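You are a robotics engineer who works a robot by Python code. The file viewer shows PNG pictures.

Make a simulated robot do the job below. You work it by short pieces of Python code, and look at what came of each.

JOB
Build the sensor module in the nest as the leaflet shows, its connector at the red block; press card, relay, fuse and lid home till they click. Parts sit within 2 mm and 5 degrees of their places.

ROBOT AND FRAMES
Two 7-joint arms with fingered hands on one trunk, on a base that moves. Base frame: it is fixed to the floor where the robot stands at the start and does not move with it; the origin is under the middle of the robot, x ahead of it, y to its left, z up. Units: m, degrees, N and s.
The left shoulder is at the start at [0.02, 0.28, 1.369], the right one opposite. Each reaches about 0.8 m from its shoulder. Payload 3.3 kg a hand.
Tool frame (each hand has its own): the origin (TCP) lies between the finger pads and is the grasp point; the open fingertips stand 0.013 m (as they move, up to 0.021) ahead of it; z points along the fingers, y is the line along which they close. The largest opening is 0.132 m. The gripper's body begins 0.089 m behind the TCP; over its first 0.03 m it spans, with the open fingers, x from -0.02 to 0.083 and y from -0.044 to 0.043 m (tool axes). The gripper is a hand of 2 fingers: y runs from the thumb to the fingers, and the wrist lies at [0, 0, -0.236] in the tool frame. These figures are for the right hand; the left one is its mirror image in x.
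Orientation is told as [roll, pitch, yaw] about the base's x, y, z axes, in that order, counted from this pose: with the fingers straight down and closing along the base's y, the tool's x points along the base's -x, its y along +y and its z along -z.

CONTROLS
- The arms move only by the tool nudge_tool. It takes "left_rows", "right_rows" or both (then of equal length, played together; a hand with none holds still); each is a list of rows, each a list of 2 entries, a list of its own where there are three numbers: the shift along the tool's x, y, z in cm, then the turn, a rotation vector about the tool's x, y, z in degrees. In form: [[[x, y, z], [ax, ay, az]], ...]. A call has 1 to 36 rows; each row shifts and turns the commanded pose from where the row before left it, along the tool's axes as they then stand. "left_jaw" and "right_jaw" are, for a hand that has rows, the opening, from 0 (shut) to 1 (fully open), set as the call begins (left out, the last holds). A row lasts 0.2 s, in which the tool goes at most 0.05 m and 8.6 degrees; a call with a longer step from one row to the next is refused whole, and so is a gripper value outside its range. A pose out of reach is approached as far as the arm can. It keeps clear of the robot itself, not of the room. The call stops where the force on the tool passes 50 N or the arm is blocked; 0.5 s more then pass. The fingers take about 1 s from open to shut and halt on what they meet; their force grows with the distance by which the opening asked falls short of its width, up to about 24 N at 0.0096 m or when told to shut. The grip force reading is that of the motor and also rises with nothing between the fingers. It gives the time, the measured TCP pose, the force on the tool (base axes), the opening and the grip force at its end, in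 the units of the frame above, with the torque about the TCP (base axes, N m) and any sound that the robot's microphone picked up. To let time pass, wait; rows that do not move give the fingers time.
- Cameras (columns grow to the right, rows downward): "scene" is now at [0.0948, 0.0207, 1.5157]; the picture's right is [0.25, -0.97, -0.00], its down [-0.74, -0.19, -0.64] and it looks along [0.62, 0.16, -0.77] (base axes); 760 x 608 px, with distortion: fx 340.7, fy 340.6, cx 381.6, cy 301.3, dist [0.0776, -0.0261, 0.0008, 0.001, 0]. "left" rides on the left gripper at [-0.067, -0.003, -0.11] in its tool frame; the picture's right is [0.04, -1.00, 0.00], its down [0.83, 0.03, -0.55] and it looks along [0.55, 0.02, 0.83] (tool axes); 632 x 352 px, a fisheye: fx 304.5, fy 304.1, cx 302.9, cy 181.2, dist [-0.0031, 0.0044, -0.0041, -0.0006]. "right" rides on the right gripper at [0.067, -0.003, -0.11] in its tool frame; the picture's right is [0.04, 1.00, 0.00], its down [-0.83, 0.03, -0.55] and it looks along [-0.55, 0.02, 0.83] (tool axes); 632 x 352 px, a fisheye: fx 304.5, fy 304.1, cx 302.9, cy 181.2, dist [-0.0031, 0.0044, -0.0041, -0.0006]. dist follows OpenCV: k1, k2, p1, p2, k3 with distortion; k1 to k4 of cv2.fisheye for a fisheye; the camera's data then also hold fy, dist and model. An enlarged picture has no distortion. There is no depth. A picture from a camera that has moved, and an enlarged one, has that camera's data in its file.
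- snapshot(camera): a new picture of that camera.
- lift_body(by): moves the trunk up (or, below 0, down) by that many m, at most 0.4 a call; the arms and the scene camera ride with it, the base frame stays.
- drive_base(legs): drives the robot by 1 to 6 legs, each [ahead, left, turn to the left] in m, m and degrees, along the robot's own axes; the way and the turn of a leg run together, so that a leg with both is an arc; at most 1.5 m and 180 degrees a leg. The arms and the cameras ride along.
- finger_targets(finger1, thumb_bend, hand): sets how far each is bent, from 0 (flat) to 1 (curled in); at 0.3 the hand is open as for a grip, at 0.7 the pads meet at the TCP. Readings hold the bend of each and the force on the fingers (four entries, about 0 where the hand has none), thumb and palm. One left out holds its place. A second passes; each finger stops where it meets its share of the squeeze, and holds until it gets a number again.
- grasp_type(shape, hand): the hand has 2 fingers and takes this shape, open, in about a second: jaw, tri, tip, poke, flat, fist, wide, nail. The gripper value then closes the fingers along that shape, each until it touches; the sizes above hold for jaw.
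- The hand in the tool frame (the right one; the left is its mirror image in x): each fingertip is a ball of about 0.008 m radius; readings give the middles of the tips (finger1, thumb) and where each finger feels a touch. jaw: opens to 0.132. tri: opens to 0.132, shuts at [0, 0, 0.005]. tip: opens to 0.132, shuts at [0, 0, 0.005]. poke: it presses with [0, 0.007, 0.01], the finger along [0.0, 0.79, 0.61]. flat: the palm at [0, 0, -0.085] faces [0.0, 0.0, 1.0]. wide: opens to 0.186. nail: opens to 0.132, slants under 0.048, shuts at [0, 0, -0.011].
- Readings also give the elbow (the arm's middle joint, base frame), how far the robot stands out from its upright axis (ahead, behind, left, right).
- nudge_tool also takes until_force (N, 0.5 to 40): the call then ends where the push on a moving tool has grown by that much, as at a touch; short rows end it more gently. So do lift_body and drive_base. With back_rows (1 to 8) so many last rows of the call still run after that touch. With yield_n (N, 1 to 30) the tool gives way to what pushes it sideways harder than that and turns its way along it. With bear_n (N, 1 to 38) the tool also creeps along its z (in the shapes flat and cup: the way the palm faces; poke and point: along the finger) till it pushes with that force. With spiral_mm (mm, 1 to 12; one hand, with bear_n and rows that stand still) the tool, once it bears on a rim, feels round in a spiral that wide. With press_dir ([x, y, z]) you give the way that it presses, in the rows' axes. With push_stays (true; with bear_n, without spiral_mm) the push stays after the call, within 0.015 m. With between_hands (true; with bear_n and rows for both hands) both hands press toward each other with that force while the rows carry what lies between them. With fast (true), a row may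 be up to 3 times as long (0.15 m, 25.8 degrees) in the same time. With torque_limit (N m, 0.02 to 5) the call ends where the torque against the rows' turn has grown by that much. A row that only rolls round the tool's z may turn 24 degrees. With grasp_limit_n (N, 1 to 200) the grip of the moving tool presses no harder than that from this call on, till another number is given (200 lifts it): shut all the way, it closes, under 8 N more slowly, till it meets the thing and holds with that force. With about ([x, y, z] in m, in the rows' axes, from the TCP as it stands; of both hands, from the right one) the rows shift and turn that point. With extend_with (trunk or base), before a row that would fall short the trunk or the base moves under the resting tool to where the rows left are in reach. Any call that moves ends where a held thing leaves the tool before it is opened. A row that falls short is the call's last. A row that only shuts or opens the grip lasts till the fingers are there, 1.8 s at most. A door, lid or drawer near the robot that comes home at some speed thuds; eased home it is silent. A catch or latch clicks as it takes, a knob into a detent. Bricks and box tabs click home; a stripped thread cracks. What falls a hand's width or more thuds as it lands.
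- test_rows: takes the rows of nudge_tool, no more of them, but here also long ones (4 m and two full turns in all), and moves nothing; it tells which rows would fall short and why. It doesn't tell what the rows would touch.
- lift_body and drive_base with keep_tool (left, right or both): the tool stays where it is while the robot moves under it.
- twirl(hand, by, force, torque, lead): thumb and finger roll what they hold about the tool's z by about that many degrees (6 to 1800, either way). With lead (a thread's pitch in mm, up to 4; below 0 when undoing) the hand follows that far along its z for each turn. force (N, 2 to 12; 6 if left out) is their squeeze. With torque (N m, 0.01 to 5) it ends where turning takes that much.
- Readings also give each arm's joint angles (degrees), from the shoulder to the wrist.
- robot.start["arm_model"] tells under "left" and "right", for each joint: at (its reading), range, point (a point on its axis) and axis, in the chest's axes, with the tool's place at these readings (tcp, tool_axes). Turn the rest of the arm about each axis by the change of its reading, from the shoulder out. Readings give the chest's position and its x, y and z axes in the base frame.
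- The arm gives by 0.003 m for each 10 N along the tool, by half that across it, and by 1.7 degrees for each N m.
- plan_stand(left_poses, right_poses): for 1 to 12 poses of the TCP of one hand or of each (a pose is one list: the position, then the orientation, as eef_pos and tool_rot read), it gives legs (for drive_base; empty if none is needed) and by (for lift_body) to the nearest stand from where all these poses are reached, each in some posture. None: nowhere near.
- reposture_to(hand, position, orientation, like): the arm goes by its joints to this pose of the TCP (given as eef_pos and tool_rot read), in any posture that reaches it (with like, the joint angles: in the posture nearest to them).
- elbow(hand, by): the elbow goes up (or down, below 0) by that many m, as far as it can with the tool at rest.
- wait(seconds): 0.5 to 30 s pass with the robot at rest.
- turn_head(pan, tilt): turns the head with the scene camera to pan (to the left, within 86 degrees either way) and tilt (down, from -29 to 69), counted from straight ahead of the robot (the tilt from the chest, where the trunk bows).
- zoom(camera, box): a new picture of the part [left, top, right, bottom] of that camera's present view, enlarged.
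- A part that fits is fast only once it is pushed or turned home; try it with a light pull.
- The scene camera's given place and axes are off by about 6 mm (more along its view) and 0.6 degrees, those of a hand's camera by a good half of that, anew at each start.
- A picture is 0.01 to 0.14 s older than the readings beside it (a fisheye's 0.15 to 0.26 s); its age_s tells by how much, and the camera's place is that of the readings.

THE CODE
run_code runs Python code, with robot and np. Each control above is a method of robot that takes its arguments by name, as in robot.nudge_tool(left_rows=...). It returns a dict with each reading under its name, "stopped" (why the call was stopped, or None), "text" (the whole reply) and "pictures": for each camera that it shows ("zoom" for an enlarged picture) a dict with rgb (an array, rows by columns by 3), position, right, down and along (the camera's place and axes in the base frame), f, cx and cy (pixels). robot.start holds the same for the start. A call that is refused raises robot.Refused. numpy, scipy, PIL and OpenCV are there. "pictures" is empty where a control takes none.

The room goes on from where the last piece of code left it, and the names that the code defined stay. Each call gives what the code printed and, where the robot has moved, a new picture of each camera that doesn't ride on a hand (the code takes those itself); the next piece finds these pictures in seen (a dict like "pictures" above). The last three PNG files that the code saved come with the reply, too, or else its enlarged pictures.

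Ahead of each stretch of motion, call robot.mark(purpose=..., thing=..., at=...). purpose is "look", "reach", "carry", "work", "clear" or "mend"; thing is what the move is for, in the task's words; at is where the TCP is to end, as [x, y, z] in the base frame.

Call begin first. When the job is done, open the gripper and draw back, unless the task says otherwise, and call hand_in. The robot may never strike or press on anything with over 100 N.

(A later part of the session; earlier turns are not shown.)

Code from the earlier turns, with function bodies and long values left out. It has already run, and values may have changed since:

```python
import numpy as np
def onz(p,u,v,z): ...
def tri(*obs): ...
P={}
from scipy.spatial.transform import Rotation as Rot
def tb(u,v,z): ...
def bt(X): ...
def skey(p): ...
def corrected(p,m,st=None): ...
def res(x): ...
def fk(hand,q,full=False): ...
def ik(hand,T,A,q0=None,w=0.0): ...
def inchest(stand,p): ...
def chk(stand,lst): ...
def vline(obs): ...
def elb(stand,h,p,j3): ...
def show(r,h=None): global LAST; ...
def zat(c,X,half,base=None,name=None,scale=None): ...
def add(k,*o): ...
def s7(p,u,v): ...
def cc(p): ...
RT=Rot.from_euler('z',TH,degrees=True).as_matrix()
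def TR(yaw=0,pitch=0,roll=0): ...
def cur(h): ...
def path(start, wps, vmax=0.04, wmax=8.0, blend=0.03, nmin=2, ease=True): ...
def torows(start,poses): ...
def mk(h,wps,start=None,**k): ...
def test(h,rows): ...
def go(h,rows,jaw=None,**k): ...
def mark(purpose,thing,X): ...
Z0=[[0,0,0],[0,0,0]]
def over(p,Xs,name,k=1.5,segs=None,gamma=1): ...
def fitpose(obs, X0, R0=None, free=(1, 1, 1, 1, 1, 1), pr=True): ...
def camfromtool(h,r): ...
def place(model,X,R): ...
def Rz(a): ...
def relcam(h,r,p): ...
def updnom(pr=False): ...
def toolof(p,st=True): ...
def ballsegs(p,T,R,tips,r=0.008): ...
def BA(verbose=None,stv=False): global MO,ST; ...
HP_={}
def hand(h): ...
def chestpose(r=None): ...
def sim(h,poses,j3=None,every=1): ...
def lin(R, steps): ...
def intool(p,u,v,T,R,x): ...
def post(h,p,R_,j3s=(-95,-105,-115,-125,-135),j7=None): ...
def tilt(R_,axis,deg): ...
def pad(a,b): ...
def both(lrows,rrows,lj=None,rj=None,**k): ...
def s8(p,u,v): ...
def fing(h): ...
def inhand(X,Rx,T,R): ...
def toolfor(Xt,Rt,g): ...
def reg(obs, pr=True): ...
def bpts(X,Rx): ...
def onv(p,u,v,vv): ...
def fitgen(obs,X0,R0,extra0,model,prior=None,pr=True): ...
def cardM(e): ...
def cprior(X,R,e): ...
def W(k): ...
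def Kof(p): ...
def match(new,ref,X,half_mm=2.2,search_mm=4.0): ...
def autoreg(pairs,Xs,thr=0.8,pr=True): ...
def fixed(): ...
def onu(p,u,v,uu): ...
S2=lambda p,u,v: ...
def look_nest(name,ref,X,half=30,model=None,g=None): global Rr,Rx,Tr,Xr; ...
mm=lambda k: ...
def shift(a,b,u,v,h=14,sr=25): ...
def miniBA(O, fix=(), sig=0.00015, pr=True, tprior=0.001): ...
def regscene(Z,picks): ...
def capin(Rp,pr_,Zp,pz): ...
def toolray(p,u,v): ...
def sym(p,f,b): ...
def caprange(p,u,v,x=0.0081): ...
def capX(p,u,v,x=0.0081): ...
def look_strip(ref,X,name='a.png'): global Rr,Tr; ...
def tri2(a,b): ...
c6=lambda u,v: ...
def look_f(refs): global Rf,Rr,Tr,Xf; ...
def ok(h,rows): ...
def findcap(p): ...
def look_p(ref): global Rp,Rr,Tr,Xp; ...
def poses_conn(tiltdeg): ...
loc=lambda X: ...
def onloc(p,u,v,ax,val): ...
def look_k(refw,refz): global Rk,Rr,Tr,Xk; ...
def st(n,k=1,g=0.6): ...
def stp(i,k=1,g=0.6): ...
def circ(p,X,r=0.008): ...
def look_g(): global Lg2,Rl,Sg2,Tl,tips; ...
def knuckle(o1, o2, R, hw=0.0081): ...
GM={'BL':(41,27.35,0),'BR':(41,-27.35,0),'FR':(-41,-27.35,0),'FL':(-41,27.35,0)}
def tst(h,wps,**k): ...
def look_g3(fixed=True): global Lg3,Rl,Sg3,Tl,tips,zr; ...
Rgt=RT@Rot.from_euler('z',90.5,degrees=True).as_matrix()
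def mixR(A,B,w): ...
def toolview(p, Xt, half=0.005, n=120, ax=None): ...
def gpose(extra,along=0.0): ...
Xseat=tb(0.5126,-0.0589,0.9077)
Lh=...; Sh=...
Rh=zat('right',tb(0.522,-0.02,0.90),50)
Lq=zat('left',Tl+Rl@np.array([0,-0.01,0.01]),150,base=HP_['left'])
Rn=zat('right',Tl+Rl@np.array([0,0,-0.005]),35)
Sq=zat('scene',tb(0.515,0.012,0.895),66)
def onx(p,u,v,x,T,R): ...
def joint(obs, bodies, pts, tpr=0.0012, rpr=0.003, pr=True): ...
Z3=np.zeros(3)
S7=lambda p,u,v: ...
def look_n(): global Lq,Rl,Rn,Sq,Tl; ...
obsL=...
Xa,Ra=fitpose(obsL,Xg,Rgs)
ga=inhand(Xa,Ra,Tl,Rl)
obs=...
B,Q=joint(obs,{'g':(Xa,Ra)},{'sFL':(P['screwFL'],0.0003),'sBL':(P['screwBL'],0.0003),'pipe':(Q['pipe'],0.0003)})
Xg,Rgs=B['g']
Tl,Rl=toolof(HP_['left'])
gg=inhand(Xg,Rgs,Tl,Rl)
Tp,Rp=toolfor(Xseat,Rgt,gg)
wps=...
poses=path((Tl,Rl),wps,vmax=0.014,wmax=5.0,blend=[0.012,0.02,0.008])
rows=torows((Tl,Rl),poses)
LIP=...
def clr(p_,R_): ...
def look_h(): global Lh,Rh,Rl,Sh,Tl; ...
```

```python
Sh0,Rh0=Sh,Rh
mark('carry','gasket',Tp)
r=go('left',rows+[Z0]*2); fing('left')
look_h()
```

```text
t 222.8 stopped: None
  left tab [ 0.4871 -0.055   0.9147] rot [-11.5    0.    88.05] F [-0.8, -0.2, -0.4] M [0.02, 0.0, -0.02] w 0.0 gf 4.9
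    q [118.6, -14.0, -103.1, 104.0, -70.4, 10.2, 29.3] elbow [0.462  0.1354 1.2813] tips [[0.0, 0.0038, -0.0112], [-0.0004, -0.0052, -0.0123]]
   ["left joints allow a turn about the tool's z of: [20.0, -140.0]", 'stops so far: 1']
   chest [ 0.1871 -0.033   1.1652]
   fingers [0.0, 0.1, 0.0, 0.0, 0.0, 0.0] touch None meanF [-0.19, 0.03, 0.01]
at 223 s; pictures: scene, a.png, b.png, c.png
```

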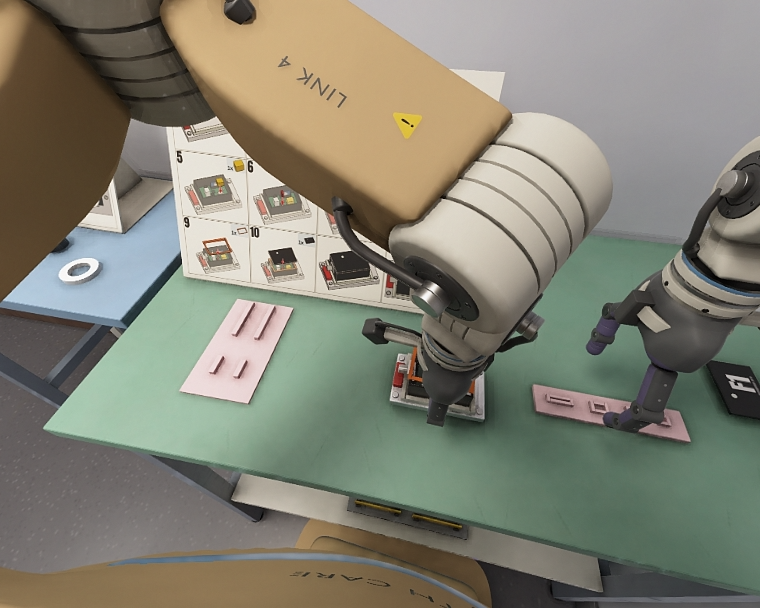

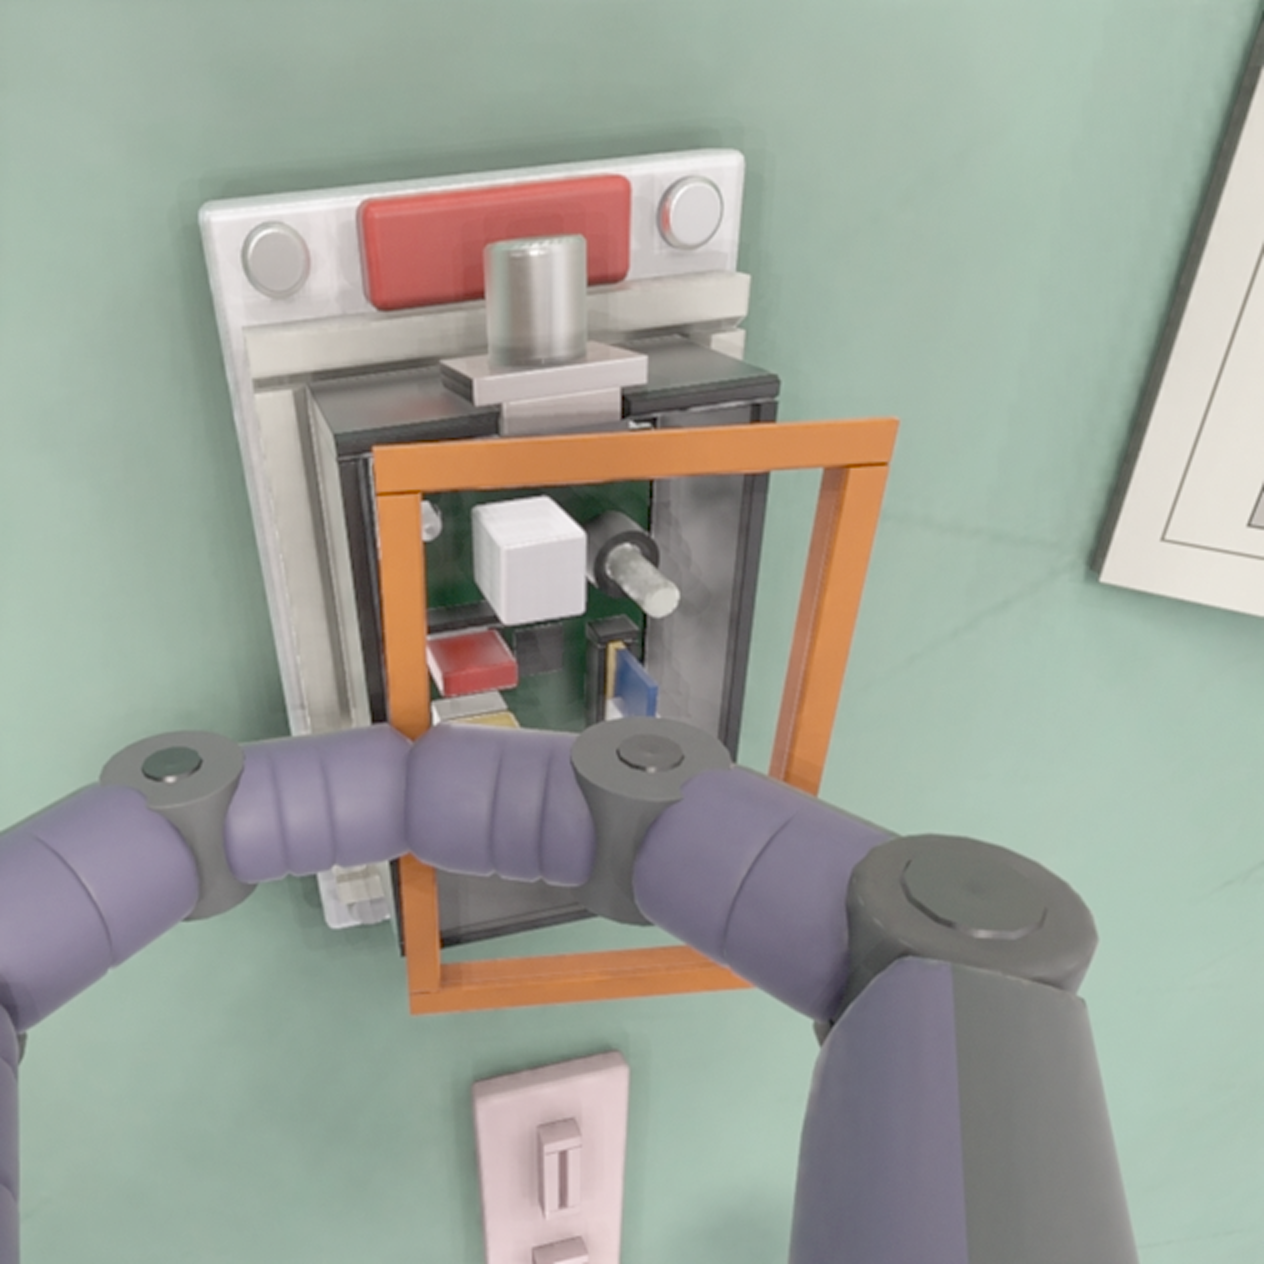

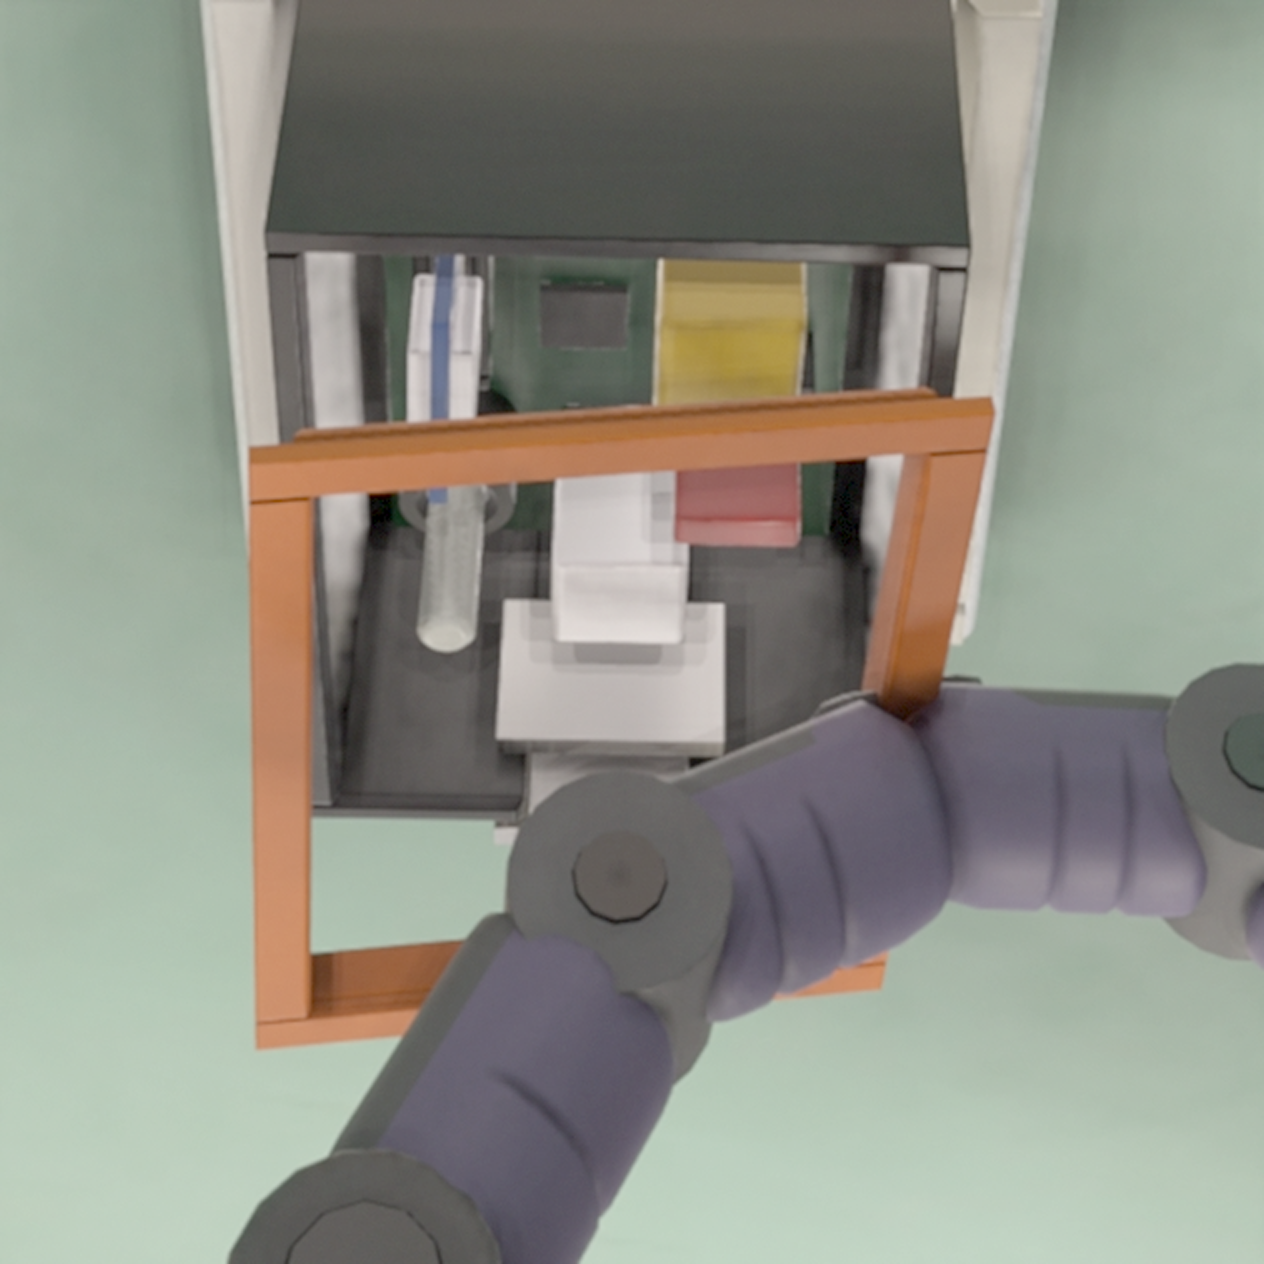

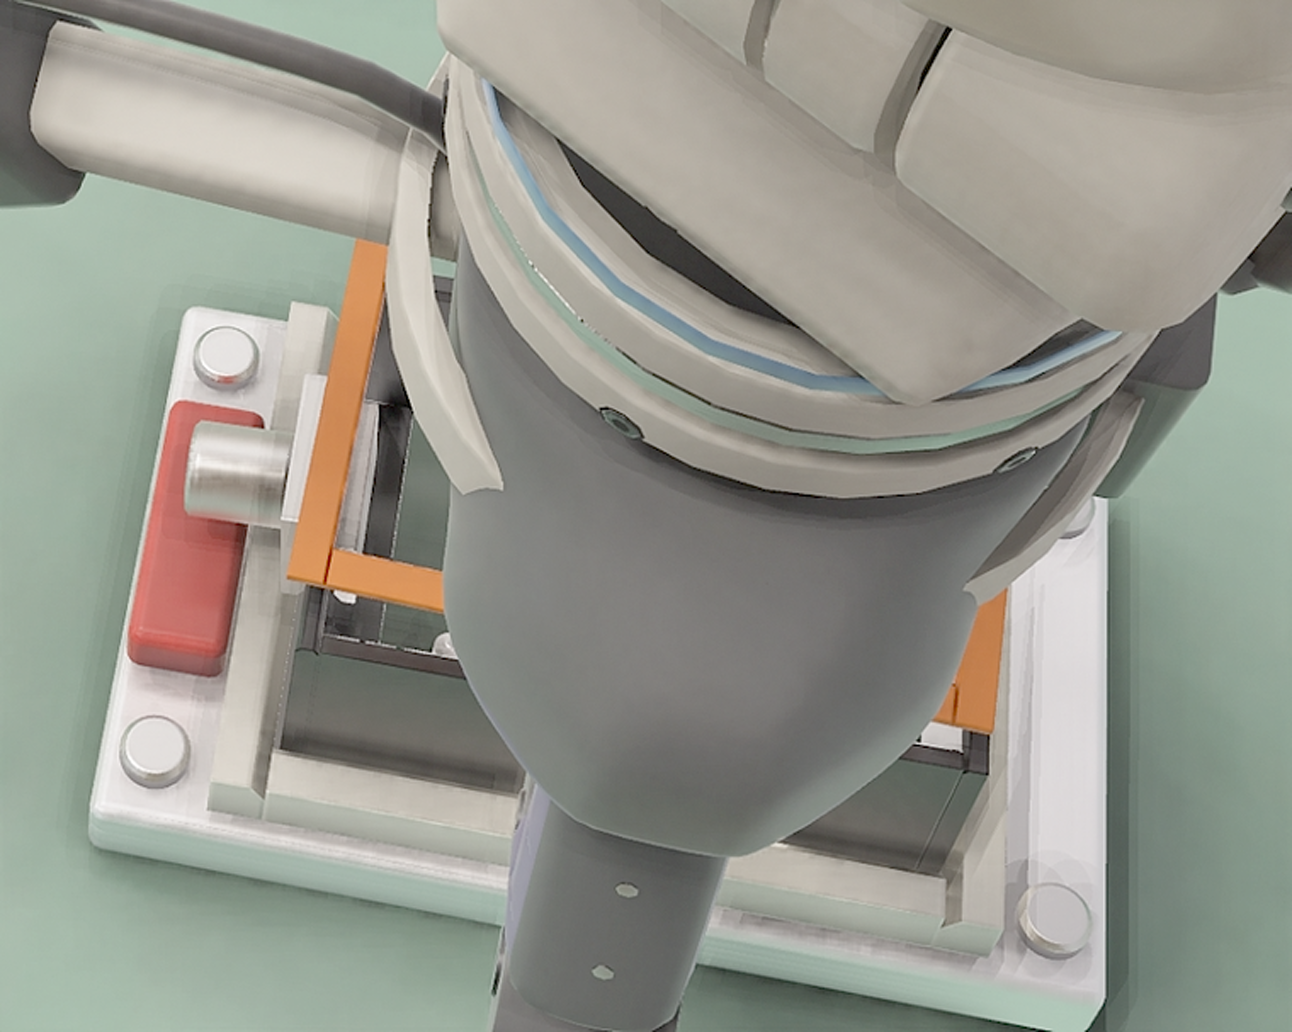

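```python
Lh1,Rh1,Sh1=Lh,Rh,Sh
look_h()
print(Lh['age_s'] if 'age_s' in Lh else Lh.keys())
```

```text
0.195
at 223 s; pictures: a.png, b.png, c.png
```

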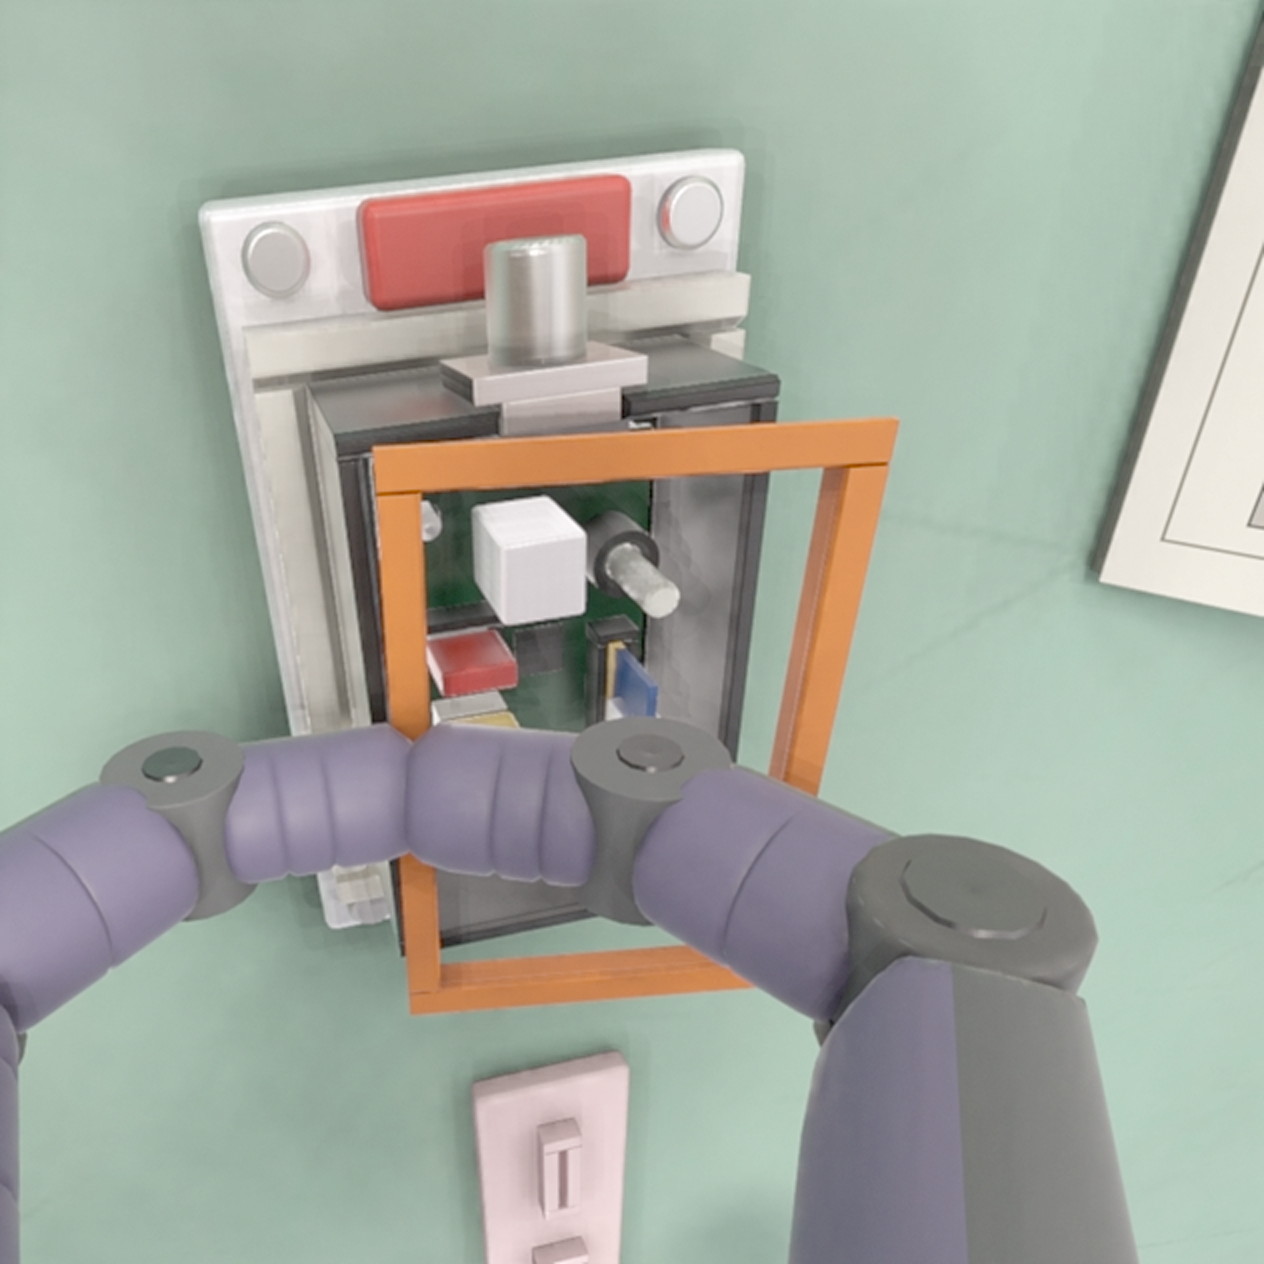

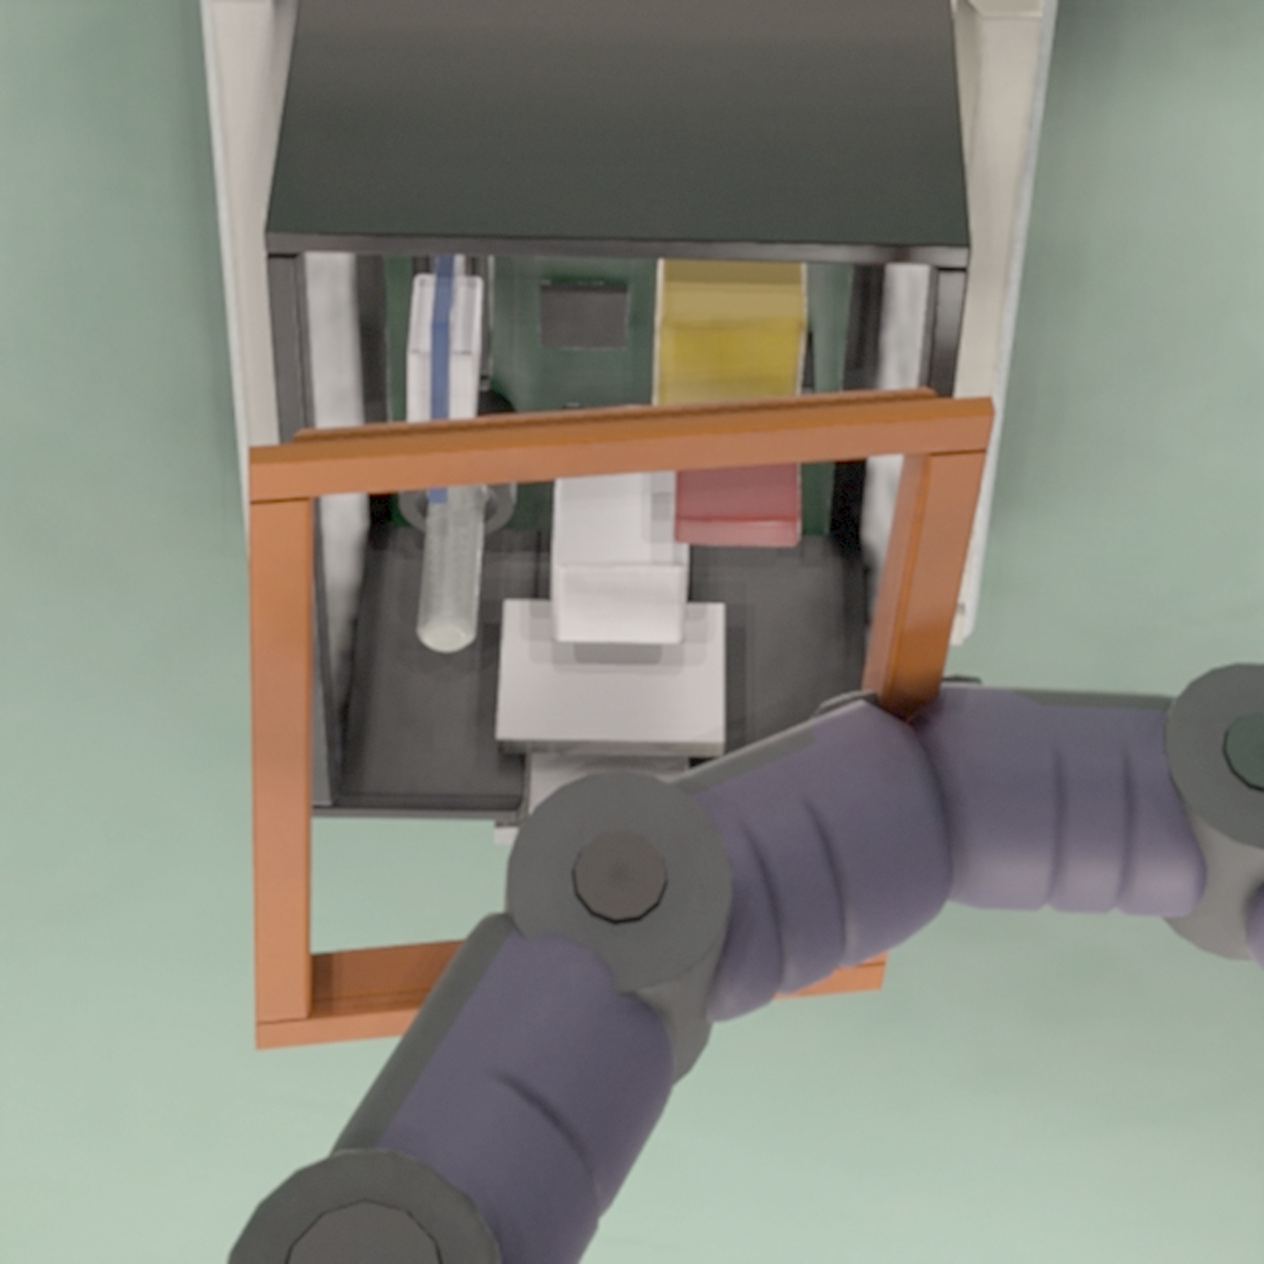

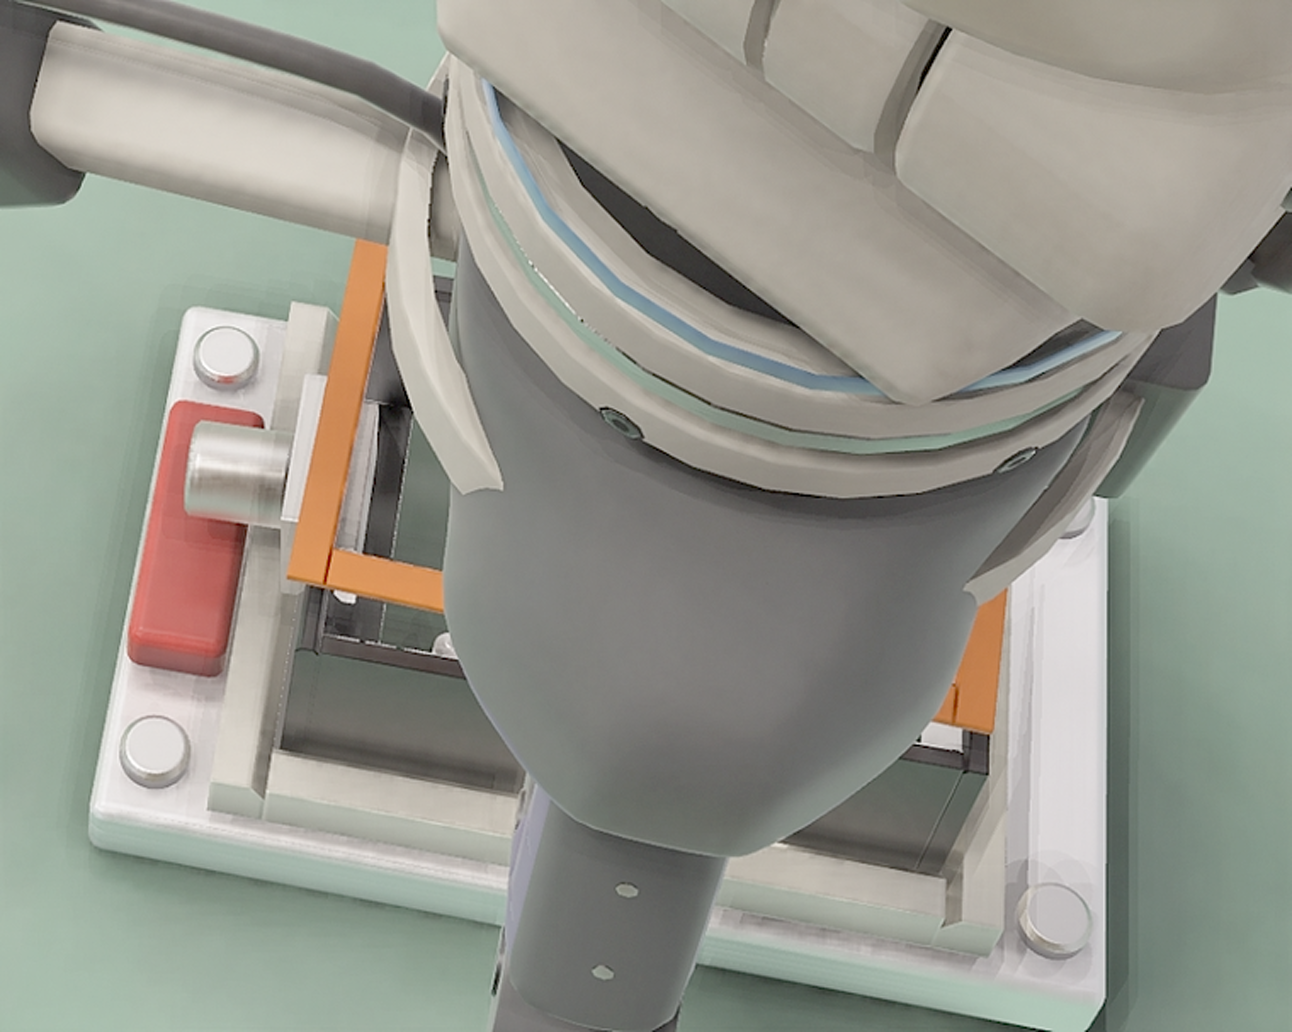

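```python
HM={'FL':(40.85,27.4,0),'BL':(40.85,-27.4,0),'FR':(-40.85,27.4,0),'BR':(-40.85,-27.4,0)}
Xh0=tb(0.5126,-0.0589,0.9062)
obs=[('b','g',GM['BL'])+S2(Lh,373,448),('b','g',GM['BR'])+S2(Lh,898,417),('b','g',GM['FL'])+S2(Lh,411,1014),
 ('b','g',GM['FR'])+S2(Rh,250,463),('b','g',GM['FL'])+S2(Rh,993,413),('b','g',GM['BR'])+S2(Rh,257,1049),('b','g',GM['BL'])+S2(Rh,882,989),
 ('b','g',GM['BL'])+S7(Sh,288,579),('b','g',GM['FL'])+S7(Sh,992,731),
 ('b','h',HM['FL'])+S2(Lh,335,436),('b','h',HM['BL'])+S2(Lh,779,377),('b','h',HM['FR'])+S2(Lh,402,955),
 ('b','h',HM['BR'])+S2(Rh,266,234),('b','h',HM['FR'])+S2(Rh,969,248),('b','h',HM['FR'])+S7(Sh,989,773),('b','h',HM['FL'])+S7(Sh,295,650),
 ('b','h',HM['FL'])+S7(Sh0,294,649),('b','h',HM['BL'])+S7(Sh0,356,263),('b','h',HM['BR'])+S7(Sh0,1000,372),('b','h',HM['FR'])+S7(Sh0,990,773),
 ('b','h',HM['BR'])+S2(Rh0,277,224),('b','h',HM['FR'])+S2(Rh0,981,238),('b','h',HM['FL'])+S2(Rh0,915,819),('b','h',HM['BL'])+S2(Rh0,317,809),
 ('p','sFL',Z3)+S7(Sh,155,747),('p','sBL',Z3)+S7(Sh,226,352),('p','sFR',Z3)+S7(Sh,1055,915),('p','sFL',Z3)+S7(Sh0,152,747),('p','sBL',Z3)+S7(Sh0,223,352),('p','sFR',Z3)+S7(Sh0,1058,915),
 ('p','sFL',Z3)+S2(Lh,279,260),('p','sBL',Z3)+S2(Lh,696,213),
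 ('p','pipe',Z3)+S2(Lh,660,598),('p','pipe',Z3)+S2(Rh,446,635),('p','pipe',Z3)+S7(Sh0,557,391),('p','pipe',Z3)+S2(Rh0,456,627)]
Tl,Rl=toolof(HP_['left'])
B,Q=joint(obs,{'g':(Tl+Rl@gg[0],Rl@gg[1]),'h':(Xh0,Rgt)},{'sFL':(P['screwFL'],0.0003),'sBL':(P['screwBL'],0.0003),'sFR':(P['screwFR'],0.0003),'pipe':(Q['pipe'],0.0005)})
Xg,Rgs=B['g']; Xh,Rho=B['h']; Tl,Rl=toolof(HP_['left']); gg=inhand(Xg,Rgs,Tl,Rl); print('bar mid',(gg[0]+gg[1]@np.array([0,0.0251,0]))*1000,Rot.from_matrix(gg[1]).as_euler('xyz',degrees=True))
print('rel',Rho.T@(Xg-Xh)*1000,Rot.from_matrix(Rho.T@Rgs).as_euler('xyz',degrees=True))
def rect(X,R,a,b,z=0): return [X+R@np.array(m)/1000 for m in ((a,b,z),(a,-b,z),(-a,-b,z),(-a,b,z),(a,b,z))]
zz=zat('right',Xg+Rgs@np.array([0,0.025,0]),20); over(zz,[],'c.png',k=2,gamma=0.55)
over(Lh,[],'a.png',k=2,gamma=0.55,segs=[rect(Xh,Rho,40.85,27.4),rect(Xh,Rho,37.95,24.5),rect(Xg,Rgs,41,27.35)])
over(Rh,[],'b.png',k=2,gamma=0.55,segs=[rect(Xh,Rho,40.85,27.4),rect(Xh,Rho,37.95,24.5),rect(Xg,Rgs,41,27.35),rect(Xg,Rgs,37.6,24,-5.5)])
```

```text
res [0.02 0.19 0.31 0.11 0.1  0.19 0.13 0.3  0.44 0.16 0.13 0.2  0.26 0.03 0.34 0.11 0.1  0.19 0.19 0.22 0.2  0.2  0.17 0.04 0.08 0.15 0.04 0.12 0.15
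 0.05 0.12 0.01 0.26 0.03 0.14 0.14]
left [ 0.68 -0.99 -0.48] [-0.6 -1.1  0.9]
right [-0.49 -0.41  0.  ] [-0.9 -0.9  1.4]
scene [-0.07 -0.25  1.41] [ 0.2  1.3 -0.4]
scene [-1.05 -0.02  0.75] [ 0.2 -0.8  0.3]
right [-0.03 -0.5   0.43] [-0.5  1.2 -1.7]
g [513.25 -57.76 923.55] [-7.6   0.28 88.13]
h [512.96 -58.55 906.22] [ 0.01  0.4  90.54]
sFL [483.42  -2.4  876.24]
sBL [541.29  -1.87 876.43]
sFR [ 484.39 -114.24  876.46]
pipe [527.05 -44.87 905.06]
bar mid [ 1.5049 -0.7838 -7.4544] [-176.0719   -0.0847  179.9386]
rel [ 0.6728 -0.2882 17.332 ] [-7.5938 -0.1153 -2.4126]
at 223 s; pictures: c.png, a.png, b.png
```

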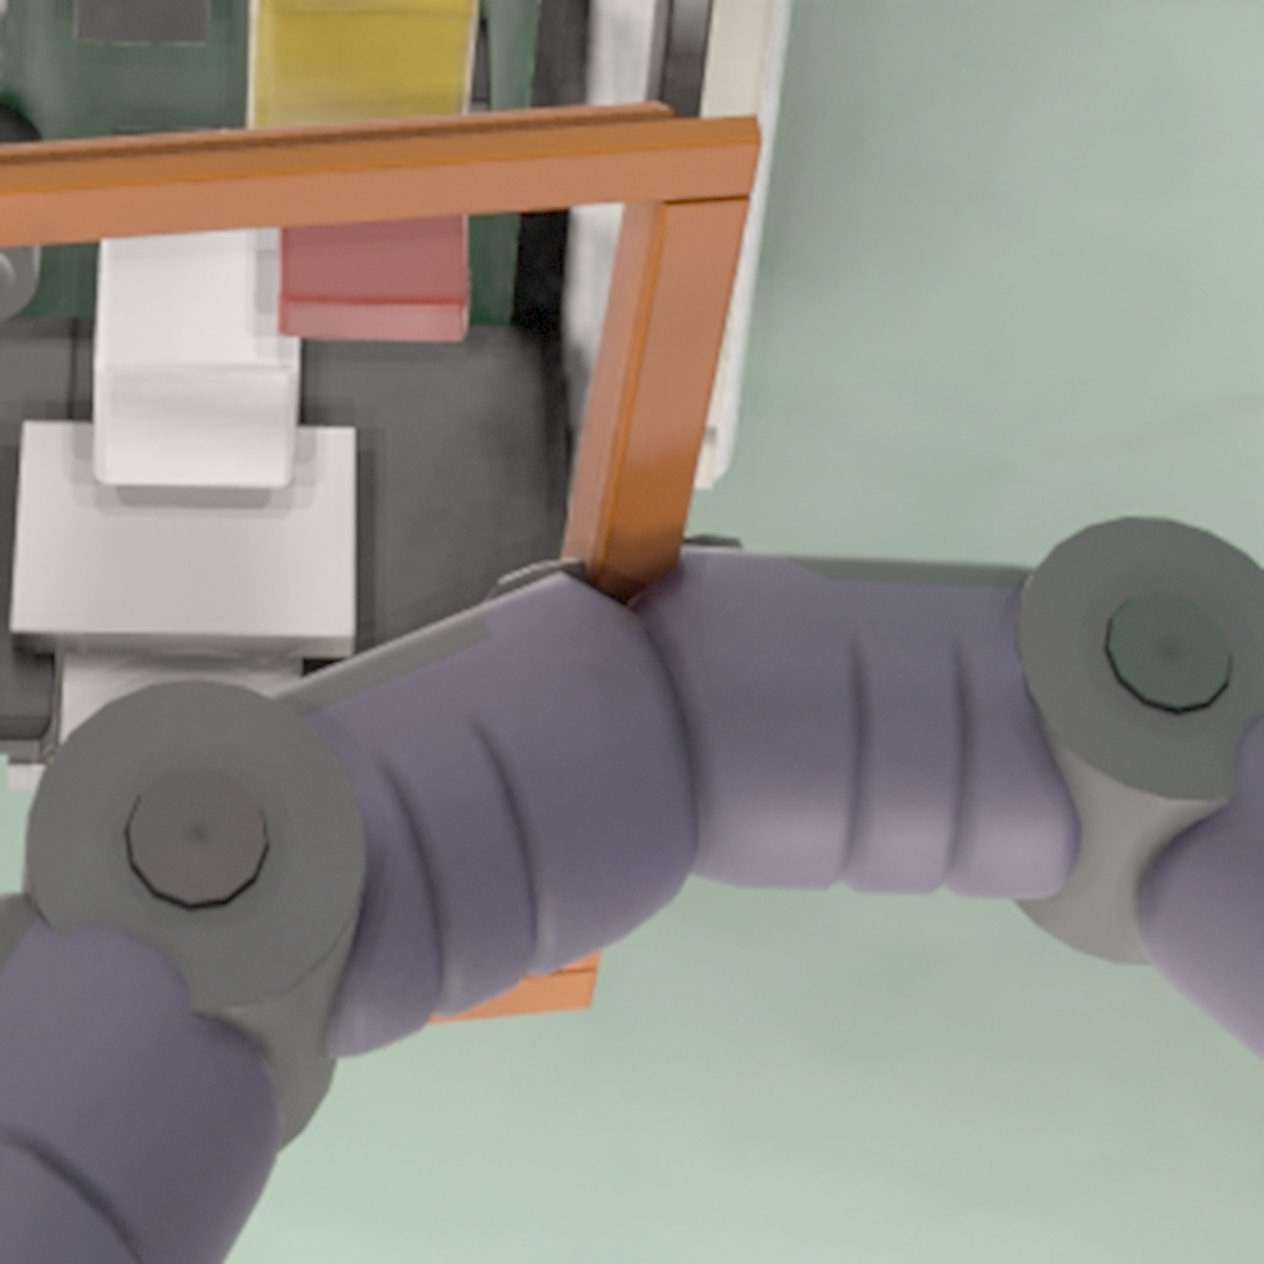

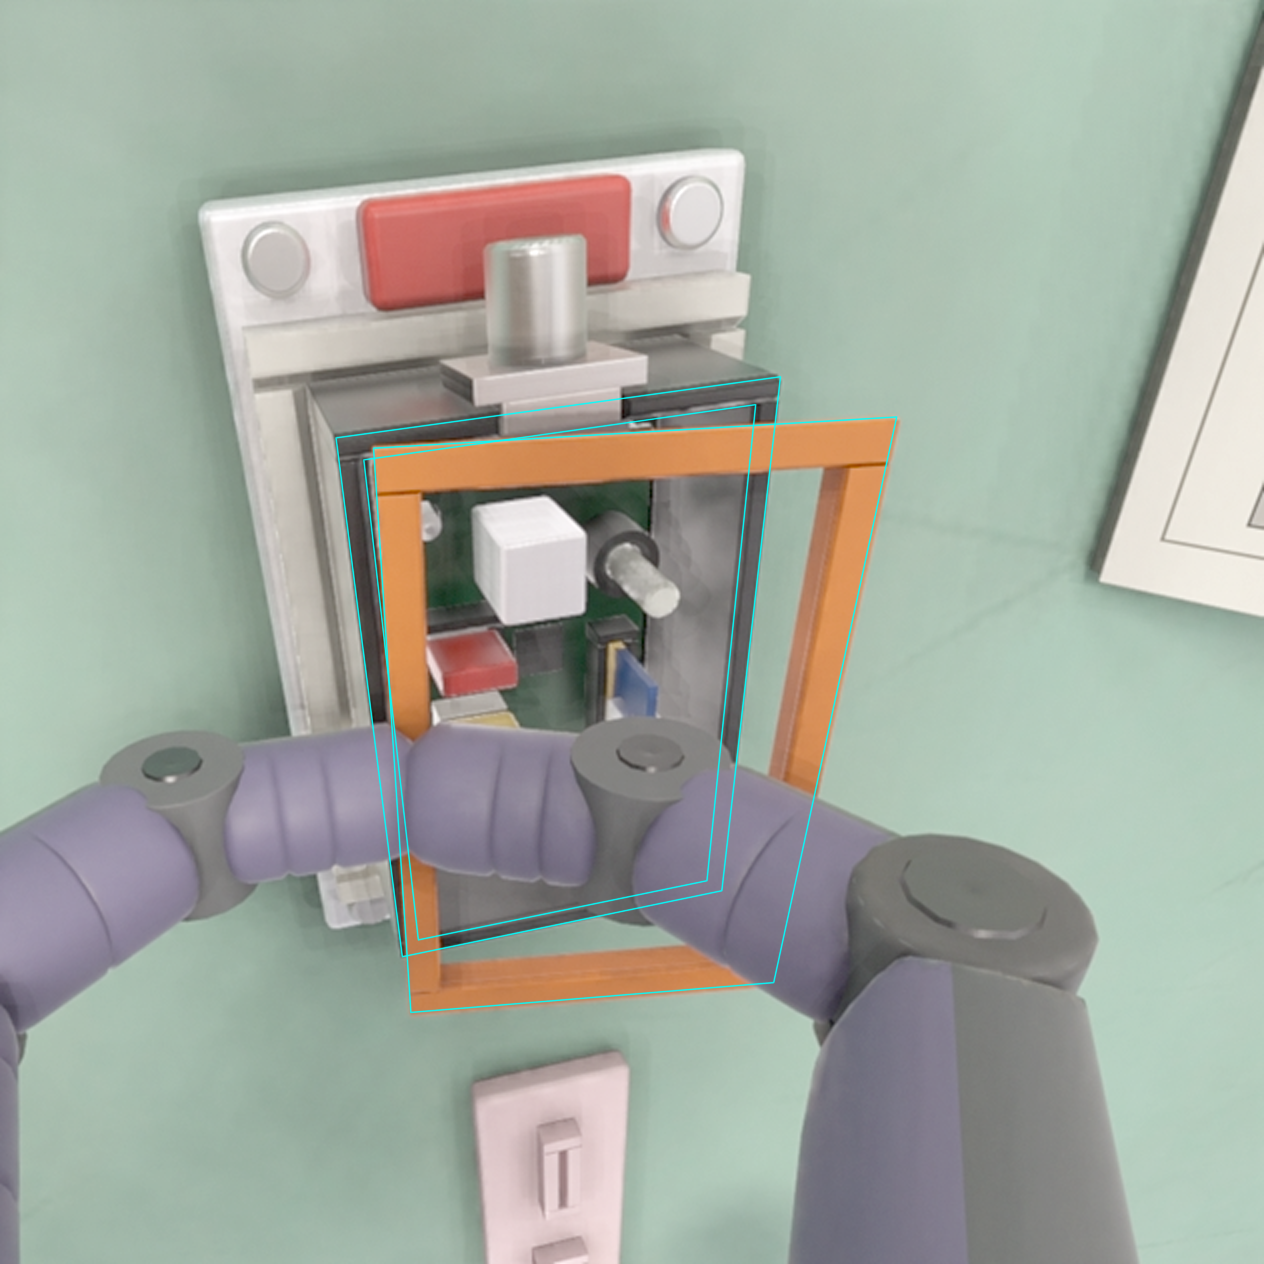

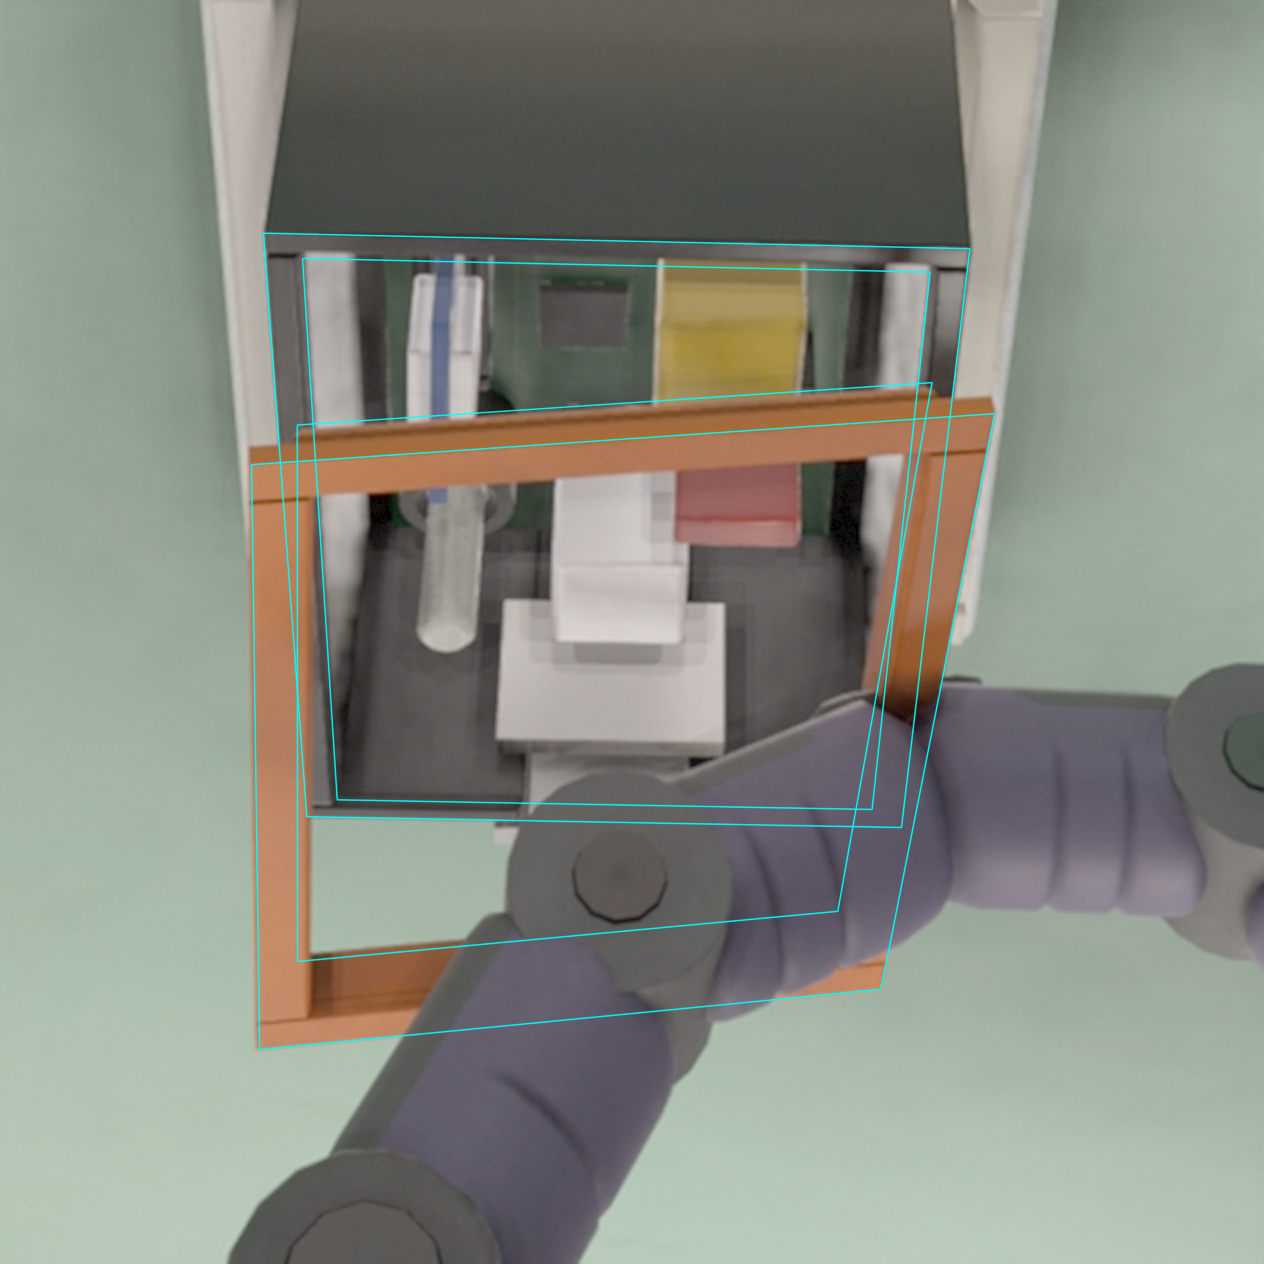

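```python
import inspect
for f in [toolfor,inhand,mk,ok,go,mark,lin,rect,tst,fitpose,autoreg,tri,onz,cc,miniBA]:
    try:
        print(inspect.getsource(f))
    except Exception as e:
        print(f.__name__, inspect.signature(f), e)
print(gg); print(GM); print(HM)
over(Lh,[],'a.png',k=2,gamma=0.55); over(Rh,[],'b.png',k=2,gamma=0.55); over(Sh,[],'c.png',k=1.7,gamma=0.55)
```

```text
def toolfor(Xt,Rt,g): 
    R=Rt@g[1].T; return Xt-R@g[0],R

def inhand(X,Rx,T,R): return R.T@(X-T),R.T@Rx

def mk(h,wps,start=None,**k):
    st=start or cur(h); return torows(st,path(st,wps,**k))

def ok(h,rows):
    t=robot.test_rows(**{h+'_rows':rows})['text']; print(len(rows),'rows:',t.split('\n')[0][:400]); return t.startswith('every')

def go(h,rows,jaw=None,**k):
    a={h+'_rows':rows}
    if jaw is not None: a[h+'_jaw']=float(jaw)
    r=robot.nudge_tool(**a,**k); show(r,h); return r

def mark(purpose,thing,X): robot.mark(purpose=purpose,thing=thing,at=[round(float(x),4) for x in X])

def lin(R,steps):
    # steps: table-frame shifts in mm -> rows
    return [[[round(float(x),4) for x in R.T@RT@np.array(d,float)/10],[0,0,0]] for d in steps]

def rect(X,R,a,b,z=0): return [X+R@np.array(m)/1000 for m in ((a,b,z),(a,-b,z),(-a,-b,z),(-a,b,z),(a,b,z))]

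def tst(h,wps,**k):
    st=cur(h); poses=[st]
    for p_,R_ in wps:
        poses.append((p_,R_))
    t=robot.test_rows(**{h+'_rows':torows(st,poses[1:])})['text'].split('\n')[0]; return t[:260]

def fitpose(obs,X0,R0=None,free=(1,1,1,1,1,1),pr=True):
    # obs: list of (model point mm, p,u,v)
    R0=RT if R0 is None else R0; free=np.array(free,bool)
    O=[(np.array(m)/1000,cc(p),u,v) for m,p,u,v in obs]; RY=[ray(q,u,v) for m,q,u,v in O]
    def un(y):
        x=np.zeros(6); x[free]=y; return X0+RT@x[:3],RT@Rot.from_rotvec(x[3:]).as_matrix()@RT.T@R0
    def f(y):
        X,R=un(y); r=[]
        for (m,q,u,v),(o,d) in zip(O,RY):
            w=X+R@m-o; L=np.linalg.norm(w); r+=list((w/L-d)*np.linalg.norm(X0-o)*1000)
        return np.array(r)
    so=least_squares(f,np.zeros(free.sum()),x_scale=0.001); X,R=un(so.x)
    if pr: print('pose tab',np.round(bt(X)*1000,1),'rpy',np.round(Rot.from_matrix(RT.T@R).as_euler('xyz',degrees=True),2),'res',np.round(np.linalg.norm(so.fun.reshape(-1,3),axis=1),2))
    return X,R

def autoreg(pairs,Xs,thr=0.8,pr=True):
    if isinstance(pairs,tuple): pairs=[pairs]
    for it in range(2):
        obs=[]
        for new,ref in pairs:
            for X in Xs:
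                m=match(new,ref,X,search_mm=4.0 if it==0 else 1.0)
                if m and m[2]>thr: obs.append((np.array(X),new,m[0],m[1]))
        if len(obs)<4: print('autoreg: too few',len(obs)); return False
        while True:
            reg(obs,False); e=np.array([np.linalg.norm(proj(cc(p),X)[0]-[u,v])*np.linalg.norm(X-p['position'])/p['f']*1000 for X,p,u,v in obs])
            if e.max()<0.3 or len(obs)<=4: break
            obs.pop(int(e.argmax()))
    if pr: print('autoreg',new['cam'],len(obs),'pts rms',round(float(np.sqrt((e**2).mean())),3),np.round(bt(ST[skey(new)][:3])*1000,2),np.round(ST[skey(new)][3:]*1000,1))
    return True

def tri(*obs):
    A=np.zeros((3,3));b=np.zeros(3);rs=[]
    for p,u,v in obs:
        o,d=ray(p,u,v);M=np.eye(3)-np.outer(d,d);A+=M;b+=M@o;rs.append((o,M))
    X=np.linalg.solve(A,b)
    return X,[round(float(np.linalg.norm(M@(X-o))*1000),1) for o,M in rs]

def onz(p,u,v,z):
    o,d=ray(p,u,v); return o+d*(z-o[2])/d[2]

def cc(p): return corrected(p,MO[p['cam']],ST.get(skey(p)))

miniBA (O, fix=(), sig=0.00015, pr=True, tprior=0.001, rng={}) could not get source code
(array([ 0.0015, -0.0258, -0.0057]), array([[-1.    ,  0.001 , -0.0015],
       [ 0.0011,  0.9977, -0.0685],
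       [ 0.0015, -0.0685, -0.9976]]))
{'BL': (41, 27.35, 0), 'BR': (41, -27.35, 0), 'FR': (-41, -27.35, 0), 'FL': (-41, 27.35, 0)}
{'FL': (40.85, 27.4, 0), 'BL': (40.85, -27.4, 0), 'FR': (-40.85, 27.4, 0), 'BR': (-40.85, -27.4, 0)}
at 223 s; pictures: a.png, b.png, c.png
```

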